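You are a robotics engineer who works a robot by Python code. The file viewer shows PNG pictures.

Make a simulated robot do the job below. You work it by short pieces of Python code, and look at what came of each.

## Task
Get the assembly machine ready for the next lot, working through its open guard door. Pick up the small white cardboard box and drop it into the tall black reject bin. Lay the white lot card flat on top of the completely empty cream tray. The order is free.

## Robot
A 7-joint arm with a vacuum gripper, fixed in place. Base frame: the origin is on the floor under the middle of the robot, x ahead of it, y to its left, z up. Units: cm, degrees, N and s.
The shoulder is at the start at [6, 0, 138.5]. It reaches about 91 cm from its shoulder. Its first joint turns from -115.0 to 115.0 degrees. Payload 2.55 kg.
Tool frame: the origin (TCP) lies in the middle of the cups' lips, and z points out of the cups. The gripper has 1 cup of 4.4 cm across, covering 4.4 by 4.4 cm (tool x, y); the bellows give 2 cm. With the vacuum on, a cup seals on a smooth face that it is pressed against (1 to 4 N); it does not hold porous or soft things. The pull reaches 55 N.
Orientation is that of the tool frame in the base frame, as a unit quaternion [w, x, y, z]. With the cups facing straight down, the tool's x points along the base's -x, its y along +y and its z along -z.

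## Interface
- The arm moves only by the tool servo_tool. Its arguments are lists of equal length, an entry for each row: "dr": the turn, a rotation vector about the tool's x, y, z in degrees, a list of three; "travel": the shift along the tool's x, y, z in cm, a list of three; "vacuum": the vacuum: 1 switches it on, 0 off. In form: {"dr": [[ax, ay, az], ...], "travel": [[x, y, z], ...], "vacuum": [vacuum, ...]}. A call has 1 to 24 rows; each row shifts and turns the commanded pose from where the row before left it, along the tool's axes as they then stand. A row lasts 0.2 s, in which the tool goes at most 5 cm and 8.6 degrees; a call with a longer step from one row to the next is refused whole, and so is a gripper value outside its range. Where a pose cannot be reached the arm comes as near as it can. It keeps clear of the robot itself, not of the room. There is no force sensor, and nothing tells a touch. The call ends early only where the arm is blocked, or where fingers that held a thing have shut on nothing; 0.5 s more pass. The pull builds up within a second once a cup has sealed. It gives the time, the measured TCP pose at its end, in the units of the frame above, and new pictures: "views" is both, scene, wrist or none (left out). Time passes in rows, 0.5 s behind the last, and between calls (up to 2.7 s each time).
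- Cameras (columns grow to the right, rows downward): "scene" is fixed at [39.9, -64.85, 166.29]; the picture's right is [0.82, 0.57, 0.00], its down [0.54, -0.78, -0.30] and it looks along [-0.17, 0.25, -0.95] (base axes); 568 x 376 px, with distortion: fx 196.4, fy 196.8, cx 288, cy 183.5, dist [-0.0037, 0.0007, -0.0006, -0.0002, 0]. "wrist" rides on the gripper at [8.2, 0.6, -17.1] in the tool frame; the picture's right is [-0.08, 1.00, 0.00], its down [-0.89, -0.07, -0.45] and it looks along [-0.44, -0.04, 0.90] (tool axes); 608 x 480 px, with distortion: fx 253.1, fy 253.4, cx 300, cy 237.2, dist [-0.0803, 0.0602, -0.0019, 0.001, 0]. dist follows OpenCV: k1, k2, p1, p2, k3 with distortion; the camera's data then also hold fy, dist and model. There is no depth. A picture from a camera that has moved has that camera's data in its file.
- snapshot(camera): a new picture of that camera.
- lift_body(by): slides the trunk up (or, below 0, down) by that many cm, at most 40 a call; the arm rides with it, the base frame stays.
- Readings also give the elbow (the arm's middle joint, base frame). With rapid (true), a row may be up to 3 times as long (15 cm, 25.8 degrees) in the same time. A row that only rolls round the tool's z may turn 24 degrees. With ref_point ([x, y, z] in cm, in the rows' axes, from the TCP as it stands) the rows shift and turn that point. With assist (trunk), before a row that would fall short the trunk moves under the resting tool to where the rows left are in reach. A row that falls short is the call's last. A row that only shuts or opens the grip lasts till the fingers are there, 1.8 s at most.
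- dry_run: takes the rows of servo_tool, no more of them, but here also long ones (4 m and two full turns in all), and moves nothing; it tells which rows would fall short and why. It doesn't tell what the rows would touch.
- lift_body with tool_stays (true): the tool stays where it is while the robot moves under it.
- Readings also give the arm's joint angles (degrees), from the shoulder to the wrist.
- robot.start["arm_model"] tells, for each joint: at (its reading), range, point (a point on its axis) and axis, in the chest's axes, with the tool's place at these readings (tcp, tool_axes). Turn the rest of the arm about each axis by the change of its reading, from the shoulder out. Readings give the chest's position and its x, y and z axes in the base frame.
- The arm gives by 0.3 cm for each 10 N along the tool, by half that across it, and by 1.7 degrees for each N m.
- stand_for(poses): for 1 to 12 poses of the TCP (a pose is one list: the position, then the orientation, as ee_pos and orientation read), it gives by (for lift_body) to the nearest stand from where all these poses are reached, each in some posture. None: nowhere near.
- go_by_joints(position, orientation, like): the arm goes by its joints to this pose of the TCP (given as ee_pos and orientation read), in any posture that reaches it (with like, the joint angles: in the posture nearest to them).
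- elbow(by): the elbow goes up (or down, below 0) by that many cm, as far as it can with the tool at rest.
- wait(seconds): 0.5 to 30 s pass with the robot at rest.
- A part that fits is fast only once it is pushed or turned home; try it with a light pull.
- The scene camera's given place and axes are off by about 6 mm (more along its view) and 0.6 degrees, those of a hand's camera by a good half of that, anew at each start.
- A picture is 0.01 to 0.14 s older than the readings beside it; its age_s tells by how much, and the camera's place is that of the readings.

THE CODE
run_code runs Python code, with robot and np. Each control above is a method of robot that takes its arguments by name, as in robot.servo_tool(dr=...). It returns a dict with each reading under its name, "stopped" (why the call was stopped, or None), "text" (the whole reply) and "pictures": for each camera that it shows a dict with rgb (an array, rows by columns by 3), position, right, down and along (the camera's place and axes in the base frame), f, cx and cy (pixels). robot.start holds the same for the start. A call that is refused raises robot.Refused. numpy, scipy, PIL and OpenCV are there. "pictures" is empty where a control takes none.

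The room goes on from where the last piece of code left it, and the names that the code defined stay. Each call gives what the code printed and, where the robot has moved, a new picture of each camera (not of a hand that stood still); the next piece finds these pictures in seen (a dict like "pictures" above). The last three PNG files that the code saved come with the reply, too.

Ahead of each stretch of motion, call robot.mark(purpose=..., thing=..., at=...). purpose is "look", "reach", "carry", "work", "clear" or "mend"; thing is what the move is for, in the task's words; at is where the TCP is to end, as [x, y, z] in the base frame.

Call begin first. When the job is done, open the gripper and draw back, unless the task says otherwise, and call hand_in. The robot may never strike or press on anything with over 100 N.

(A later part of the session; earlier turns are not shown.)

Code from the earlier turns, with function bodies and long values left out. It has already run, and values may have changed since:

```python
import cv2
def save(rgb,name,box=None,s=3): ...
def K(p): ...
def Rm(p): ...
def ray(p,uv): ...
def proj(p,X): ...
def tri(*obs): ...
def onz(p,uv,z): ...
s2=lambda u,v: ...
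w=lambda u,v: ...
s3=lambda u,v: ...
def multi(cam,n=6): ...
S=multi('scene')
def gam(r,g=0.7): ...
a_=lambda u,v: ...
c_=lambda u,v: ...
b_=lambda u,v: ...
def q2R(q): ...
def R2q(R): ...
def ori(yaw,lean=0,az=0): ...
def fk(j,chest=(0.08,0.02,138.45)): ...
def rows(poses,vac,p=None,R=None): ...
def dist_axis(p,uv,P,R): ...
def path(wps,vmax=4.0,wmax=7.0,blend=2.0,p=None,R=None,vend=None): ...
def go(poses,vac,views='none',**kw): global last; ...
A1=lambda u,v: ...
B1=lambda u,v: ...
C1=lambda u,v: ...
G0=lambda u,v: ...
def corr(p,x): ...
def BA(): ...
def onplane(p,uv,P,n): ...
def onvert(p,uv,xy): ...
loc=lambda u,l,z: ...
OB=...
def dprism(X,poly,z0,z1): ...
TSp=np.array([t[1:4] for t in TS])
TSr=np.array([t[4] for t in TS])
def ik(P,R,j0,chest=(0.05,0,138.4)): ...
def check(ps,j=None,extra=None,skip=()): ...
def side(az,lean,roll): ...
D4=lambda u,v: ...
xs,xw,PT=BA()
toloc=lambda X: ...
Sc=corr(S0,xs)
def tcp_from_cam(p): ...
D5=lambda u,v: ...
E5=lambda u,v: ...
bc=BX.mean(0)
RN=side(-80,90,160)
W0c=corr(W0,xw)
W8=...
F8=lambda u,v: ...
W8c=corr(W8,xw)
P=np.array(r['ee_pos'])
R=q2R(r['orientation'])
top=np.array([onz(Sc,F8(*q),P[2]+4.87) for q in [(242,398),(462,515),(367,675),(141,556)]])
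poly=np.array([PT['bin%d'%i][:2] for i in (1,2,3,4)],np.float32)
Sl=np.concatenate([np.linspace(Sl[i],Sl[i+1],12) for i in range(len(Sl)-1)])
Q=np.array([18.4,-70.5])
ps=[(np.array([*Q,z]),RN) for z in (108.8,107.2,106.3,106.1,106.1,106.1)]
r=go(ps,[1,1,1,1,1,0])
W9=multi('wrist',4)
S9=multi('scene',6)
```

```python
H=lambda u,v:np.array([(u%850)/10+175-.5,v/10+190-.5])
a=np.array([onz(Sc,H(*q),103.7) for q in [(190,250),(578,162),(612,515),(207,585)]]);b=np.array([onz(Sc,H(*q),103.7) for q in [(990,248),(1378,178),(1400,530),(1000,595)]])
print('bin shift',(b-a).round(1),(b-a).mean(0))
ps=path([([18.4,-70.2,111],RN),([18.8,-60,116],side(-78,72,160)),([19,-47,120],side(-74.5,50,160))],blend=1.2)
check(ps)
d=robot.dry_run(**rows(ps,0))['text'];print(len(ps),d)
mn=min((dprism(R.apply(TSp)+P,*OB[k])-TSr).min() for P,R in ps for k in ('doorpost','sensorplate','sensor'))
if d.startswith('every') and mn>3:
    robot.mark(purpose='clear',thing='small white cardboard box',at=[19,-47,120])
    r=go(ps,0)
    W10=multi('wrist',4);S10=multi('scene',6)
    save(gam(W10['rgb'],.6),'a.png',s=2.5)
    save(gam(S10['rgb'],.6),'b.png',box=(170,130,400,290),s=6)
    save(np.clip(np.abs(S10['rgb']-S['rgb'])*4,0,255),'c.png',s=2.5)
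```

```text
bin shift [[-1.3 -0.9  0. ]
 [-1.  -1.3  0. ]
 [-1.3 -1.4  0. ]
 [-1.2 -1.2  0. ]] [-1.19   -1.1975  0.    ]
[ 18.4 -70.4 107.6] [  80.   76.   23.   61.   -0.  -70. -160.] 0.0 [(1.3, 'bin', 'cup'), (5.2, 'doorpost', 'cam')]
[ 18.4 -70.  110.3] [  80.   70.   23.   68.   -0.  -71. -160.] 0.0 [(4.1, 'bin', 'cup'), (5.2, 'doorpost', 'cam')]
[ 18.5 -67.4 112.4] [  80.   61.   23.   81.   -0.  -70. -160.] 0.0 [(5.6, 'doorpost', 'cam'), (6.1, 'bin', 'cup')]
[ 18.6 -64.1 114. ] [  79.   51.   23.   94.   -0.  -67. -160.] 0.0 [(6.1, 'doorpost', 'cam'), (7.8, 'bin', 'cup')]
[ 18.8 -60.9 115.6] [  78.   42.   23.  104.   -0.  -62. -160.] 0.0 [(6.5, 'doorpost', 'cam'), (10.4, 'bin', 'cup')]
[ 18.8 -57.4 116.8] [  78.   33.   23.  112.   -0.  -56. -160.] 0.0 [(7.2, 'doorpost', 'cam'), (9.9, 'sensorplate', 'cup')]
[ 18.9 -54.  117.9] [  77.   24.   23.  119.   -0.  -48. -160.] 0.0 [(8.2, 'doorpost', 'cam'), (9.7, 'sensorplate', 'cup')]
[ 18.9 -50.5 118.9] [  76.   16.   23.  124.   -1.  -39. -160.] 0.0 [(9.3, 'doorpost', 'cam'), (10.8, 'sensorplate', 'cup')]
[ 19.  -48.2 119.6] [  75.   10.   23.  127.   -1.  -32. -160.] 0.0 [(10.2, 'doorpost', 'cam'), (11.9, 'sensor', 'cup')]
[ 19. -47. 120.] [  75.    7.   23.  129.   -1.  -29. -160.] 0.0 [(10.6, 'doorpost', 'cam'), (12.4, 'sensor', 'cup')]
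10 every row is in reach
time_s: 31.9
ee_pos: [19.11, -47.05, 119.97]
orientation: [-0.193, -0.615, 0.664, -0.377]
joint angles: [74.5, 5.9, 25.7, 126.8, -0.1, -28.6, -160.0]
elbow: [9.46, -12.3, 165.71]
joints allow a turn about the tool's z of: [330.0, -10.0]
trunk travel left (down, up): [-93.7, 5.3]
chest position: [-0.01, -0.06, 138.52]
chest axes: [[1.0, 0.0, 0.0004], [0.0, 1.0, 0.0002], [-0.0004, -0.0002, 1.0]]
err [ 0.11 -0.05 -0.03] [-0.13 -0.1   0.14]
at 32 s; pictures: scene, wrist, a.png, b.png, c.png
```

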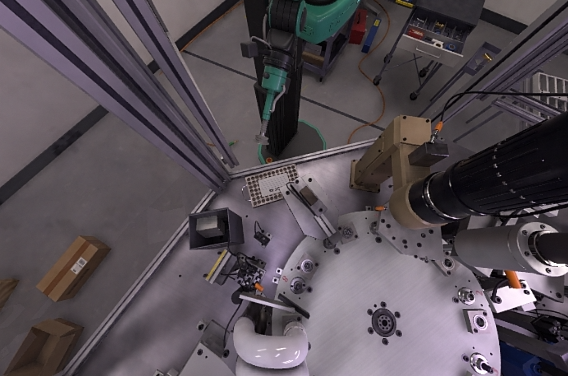

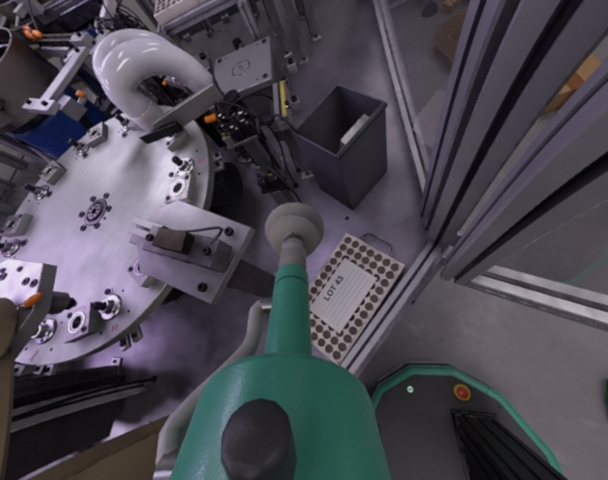

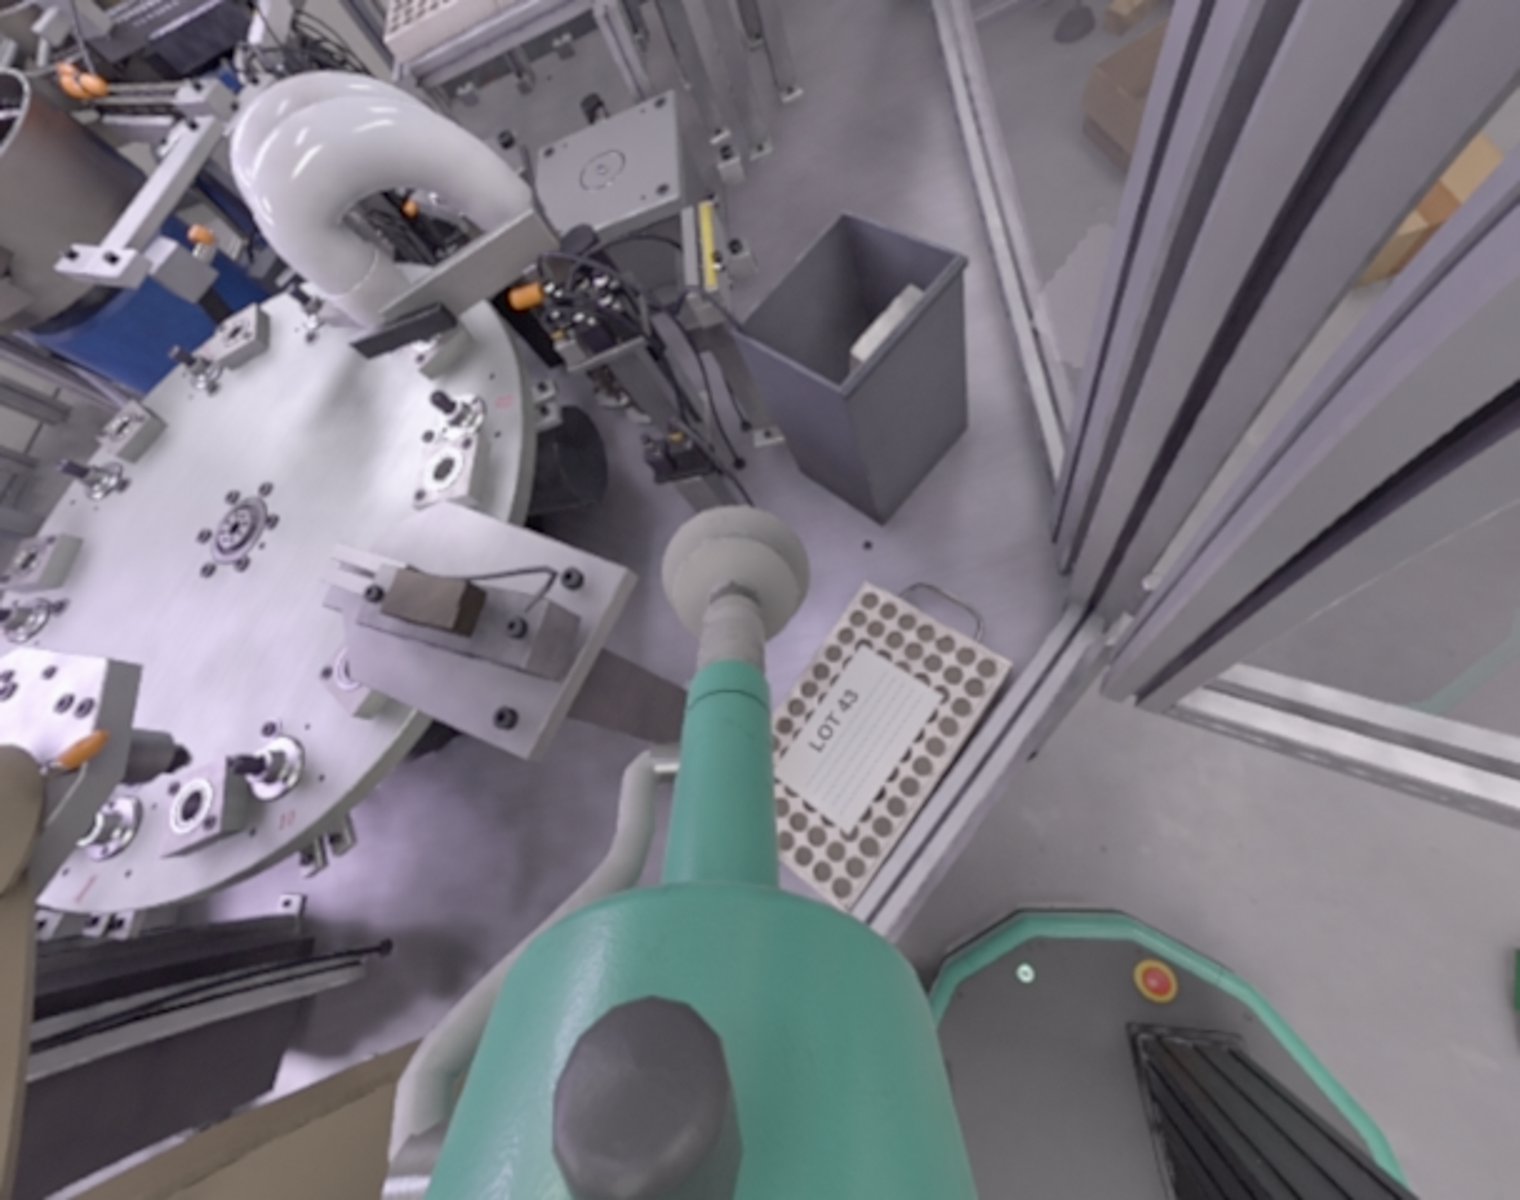

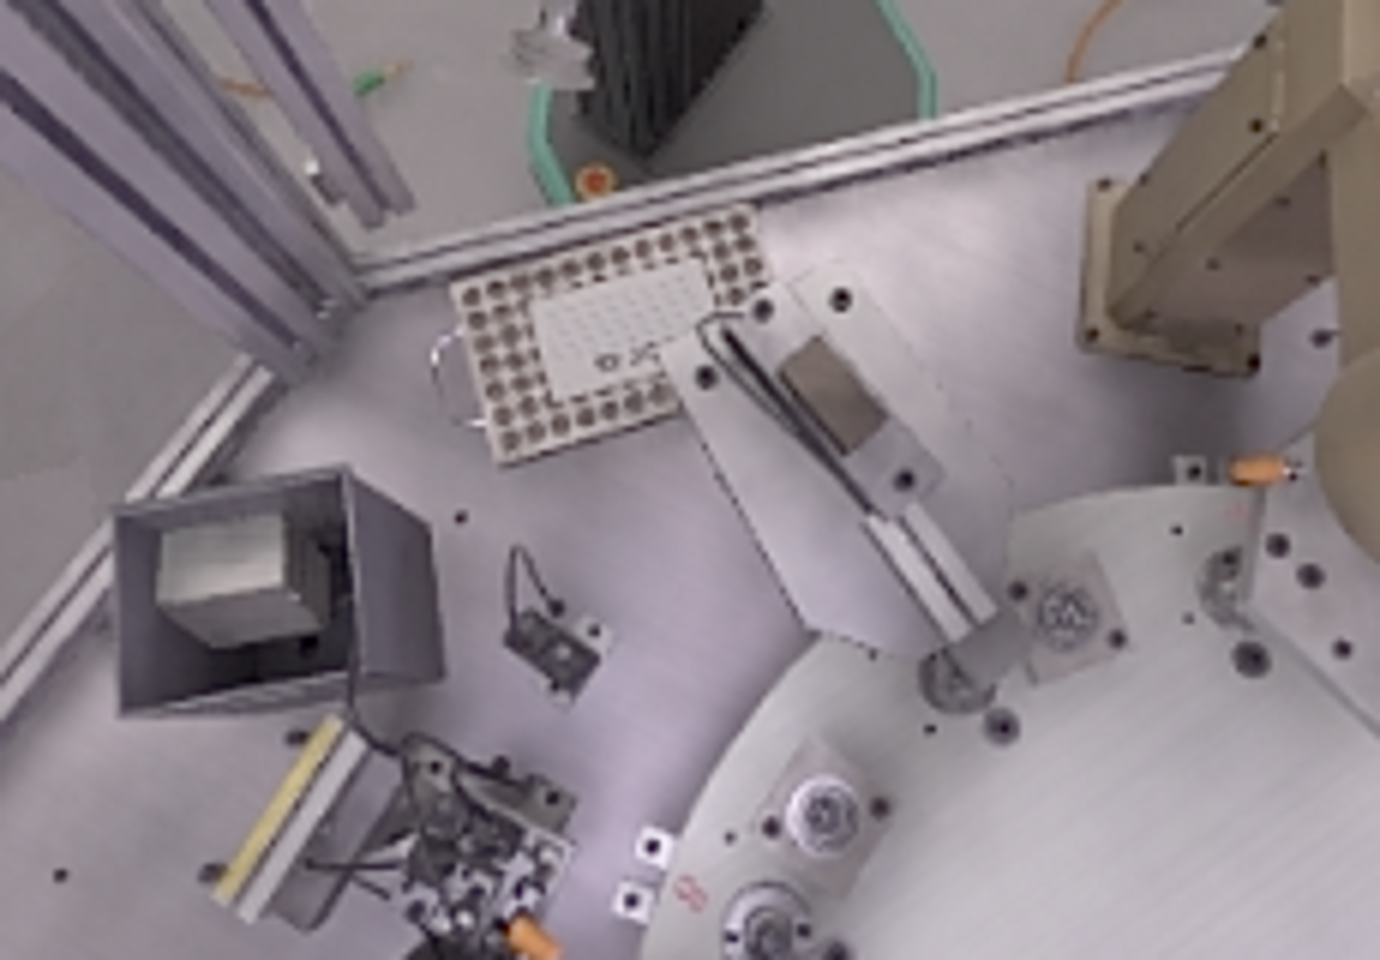

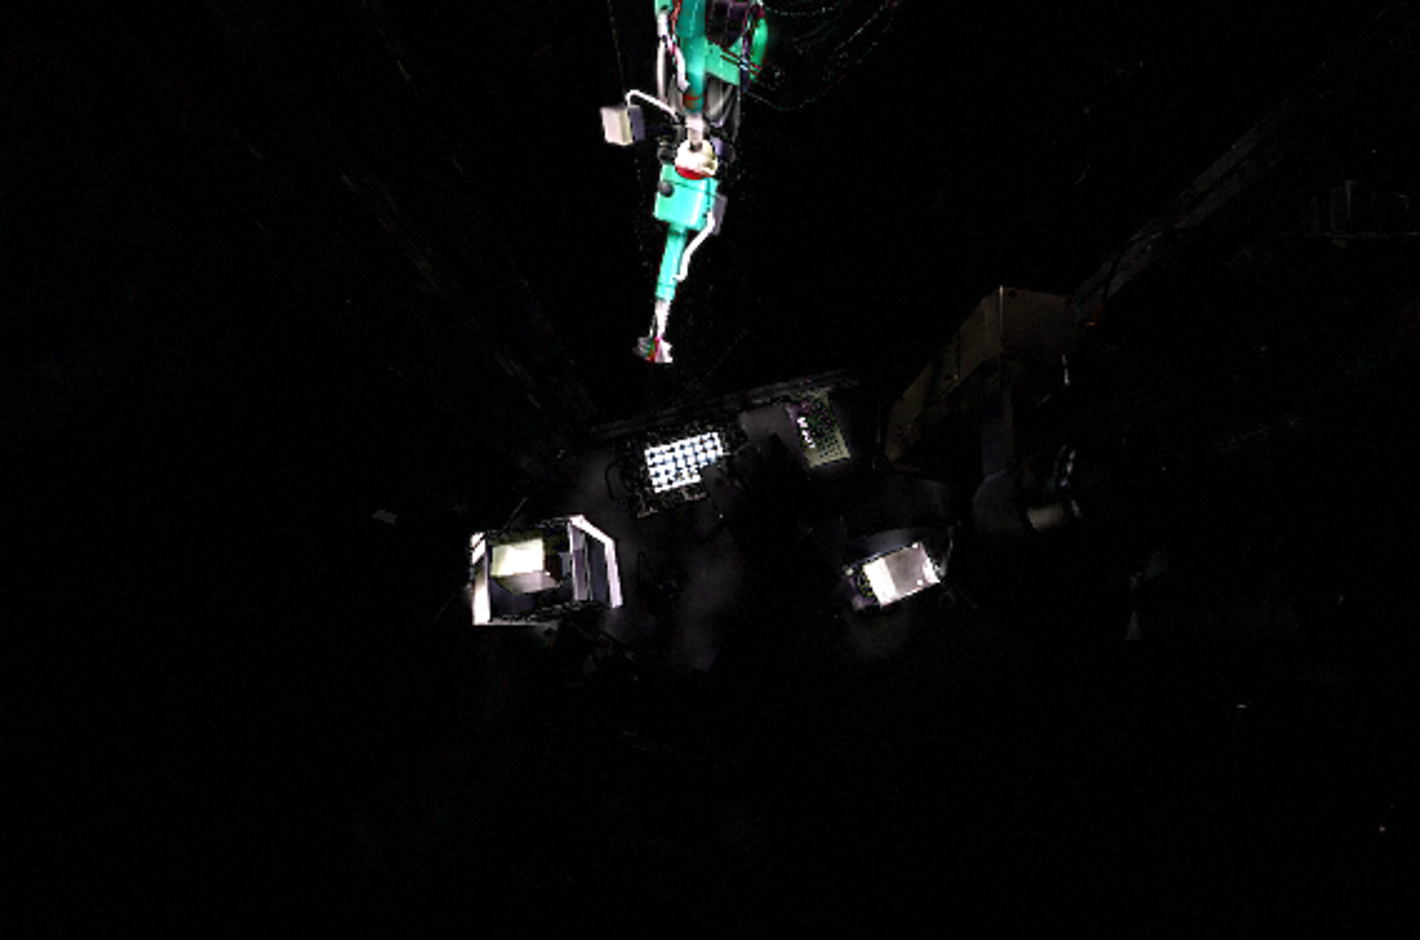

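```python
W10c=corr(W10,xw);J=lambda u,v:np.array([u/6+170-.5,v/6+130-.5])
print(tri((Sc,J(160,606)),(W10c,w(911,285))),tri((Sc,J(284,584)),(W10c,w(850,350))))
print('rim',tri((Sc,J(113,510)),(W10c,w(968,260))),tri((Sc,J(347,466)),(W10c,w(843,392))),tri((Sc,J(120,716)),(W10c,w(842,214))))
print('card',tri((Sc,J(530,301)),(W10c,w(944,697))),tri((Sc,J(556,403)),(W10c,w(866,646))),tri((Sc,J(700,257)),(W10c,w(846,832))))
save(np.hstack([gam(p['rgb'],.5)[195:260,180:250] for p in (S9,S10)]),'b.png',s=11)
save(gam(W10['rgb'],.5),'a.png',box=(280,70,410,220),s=8)
```

```text
(array([ 12.62, -77.49,  99.55]), [[-0.1, -0.0], [-0.2, 0.2]]) (array([ 17.49, -72.64,  99.68]), [[0.1, 0.0], [0.1, -0.1]])
rim (array([  8.83, -74.47, 103.43]), [[0.1, 0.0], [0.1, -0.1]]) (array([ 17.63, -65.54, 104.04]), [[0.1, 0.0], [0.2, -0.2]]) (array([ 16.59, -81.66, 103.83]), [[0.5, 0.1], [0.6, -0.7]])
card (array([ 14.19, -49.32,  86.27]), [[-0.1, -0.0], [-0.1, 0.1]]) (array([ 20.03, -54.16,  85.67]), [[-0.2, 0.0], [-0.3, 0.3]]) (array([ 22.31, -39.65,  86.64]), [[0.1, -0.0], [0.2, -0.2]])
at 32 s; pictures: b.png, a.png
```

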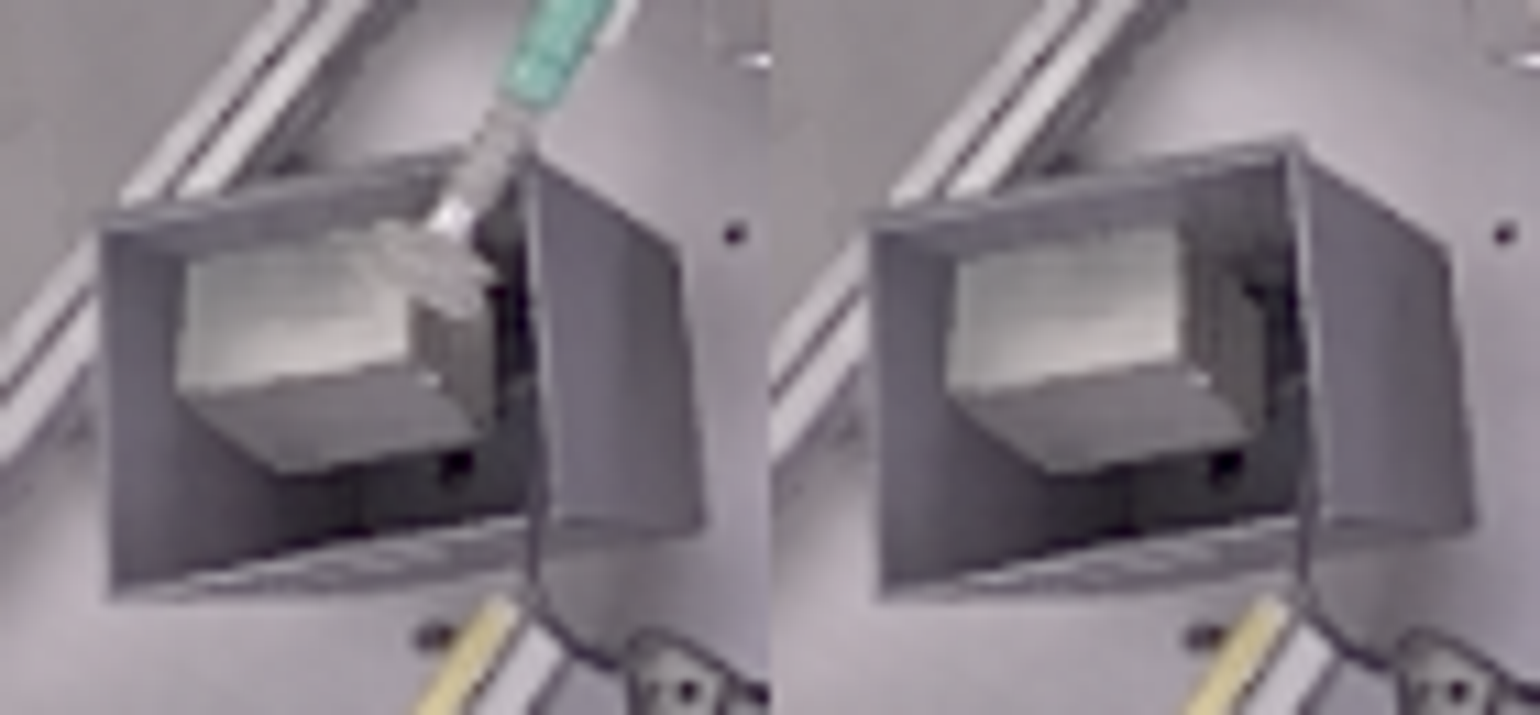

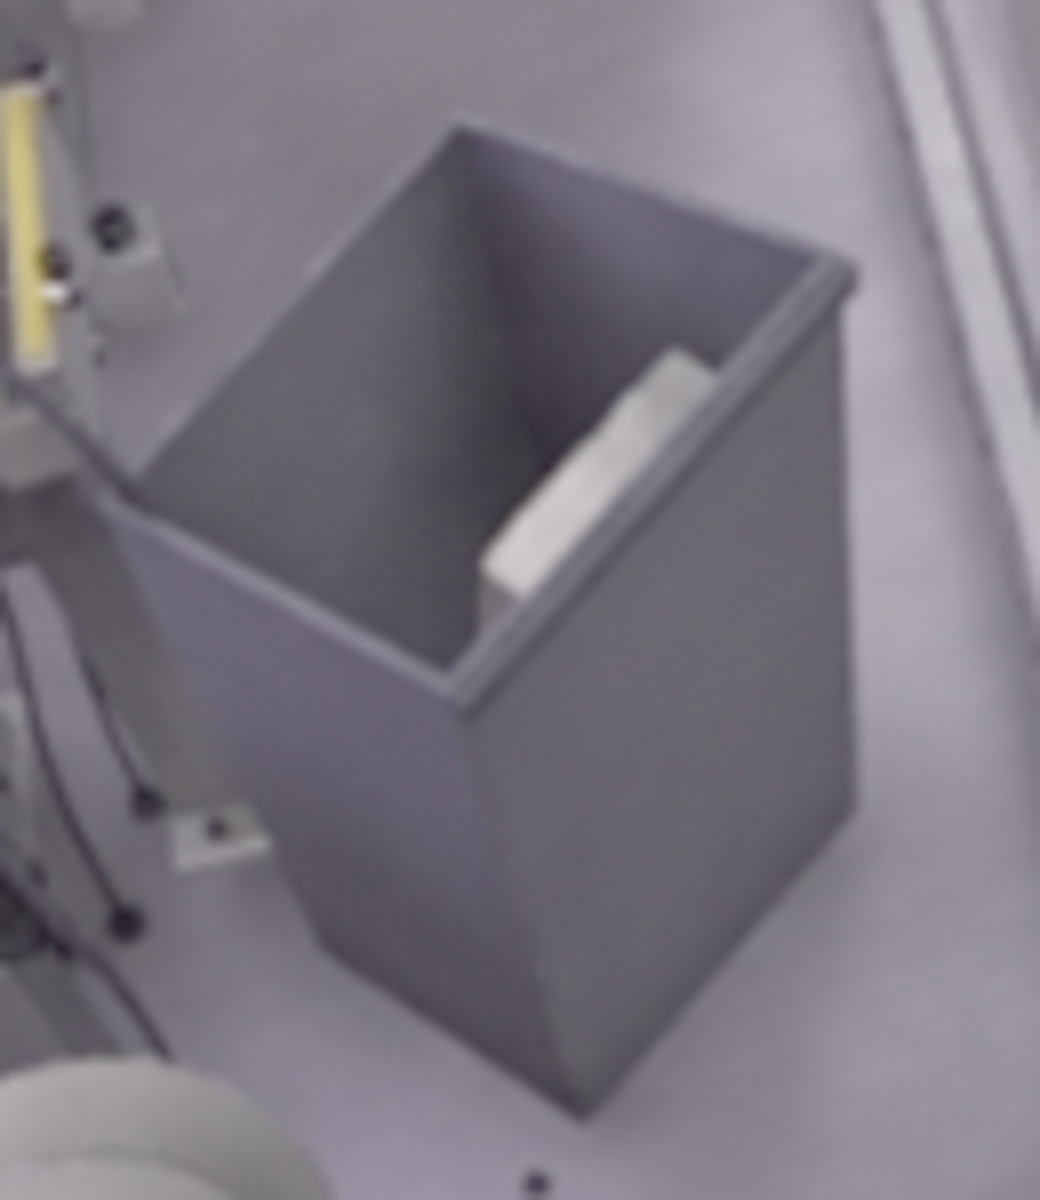

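Request:
hand_in()

```text
Handed in.
```

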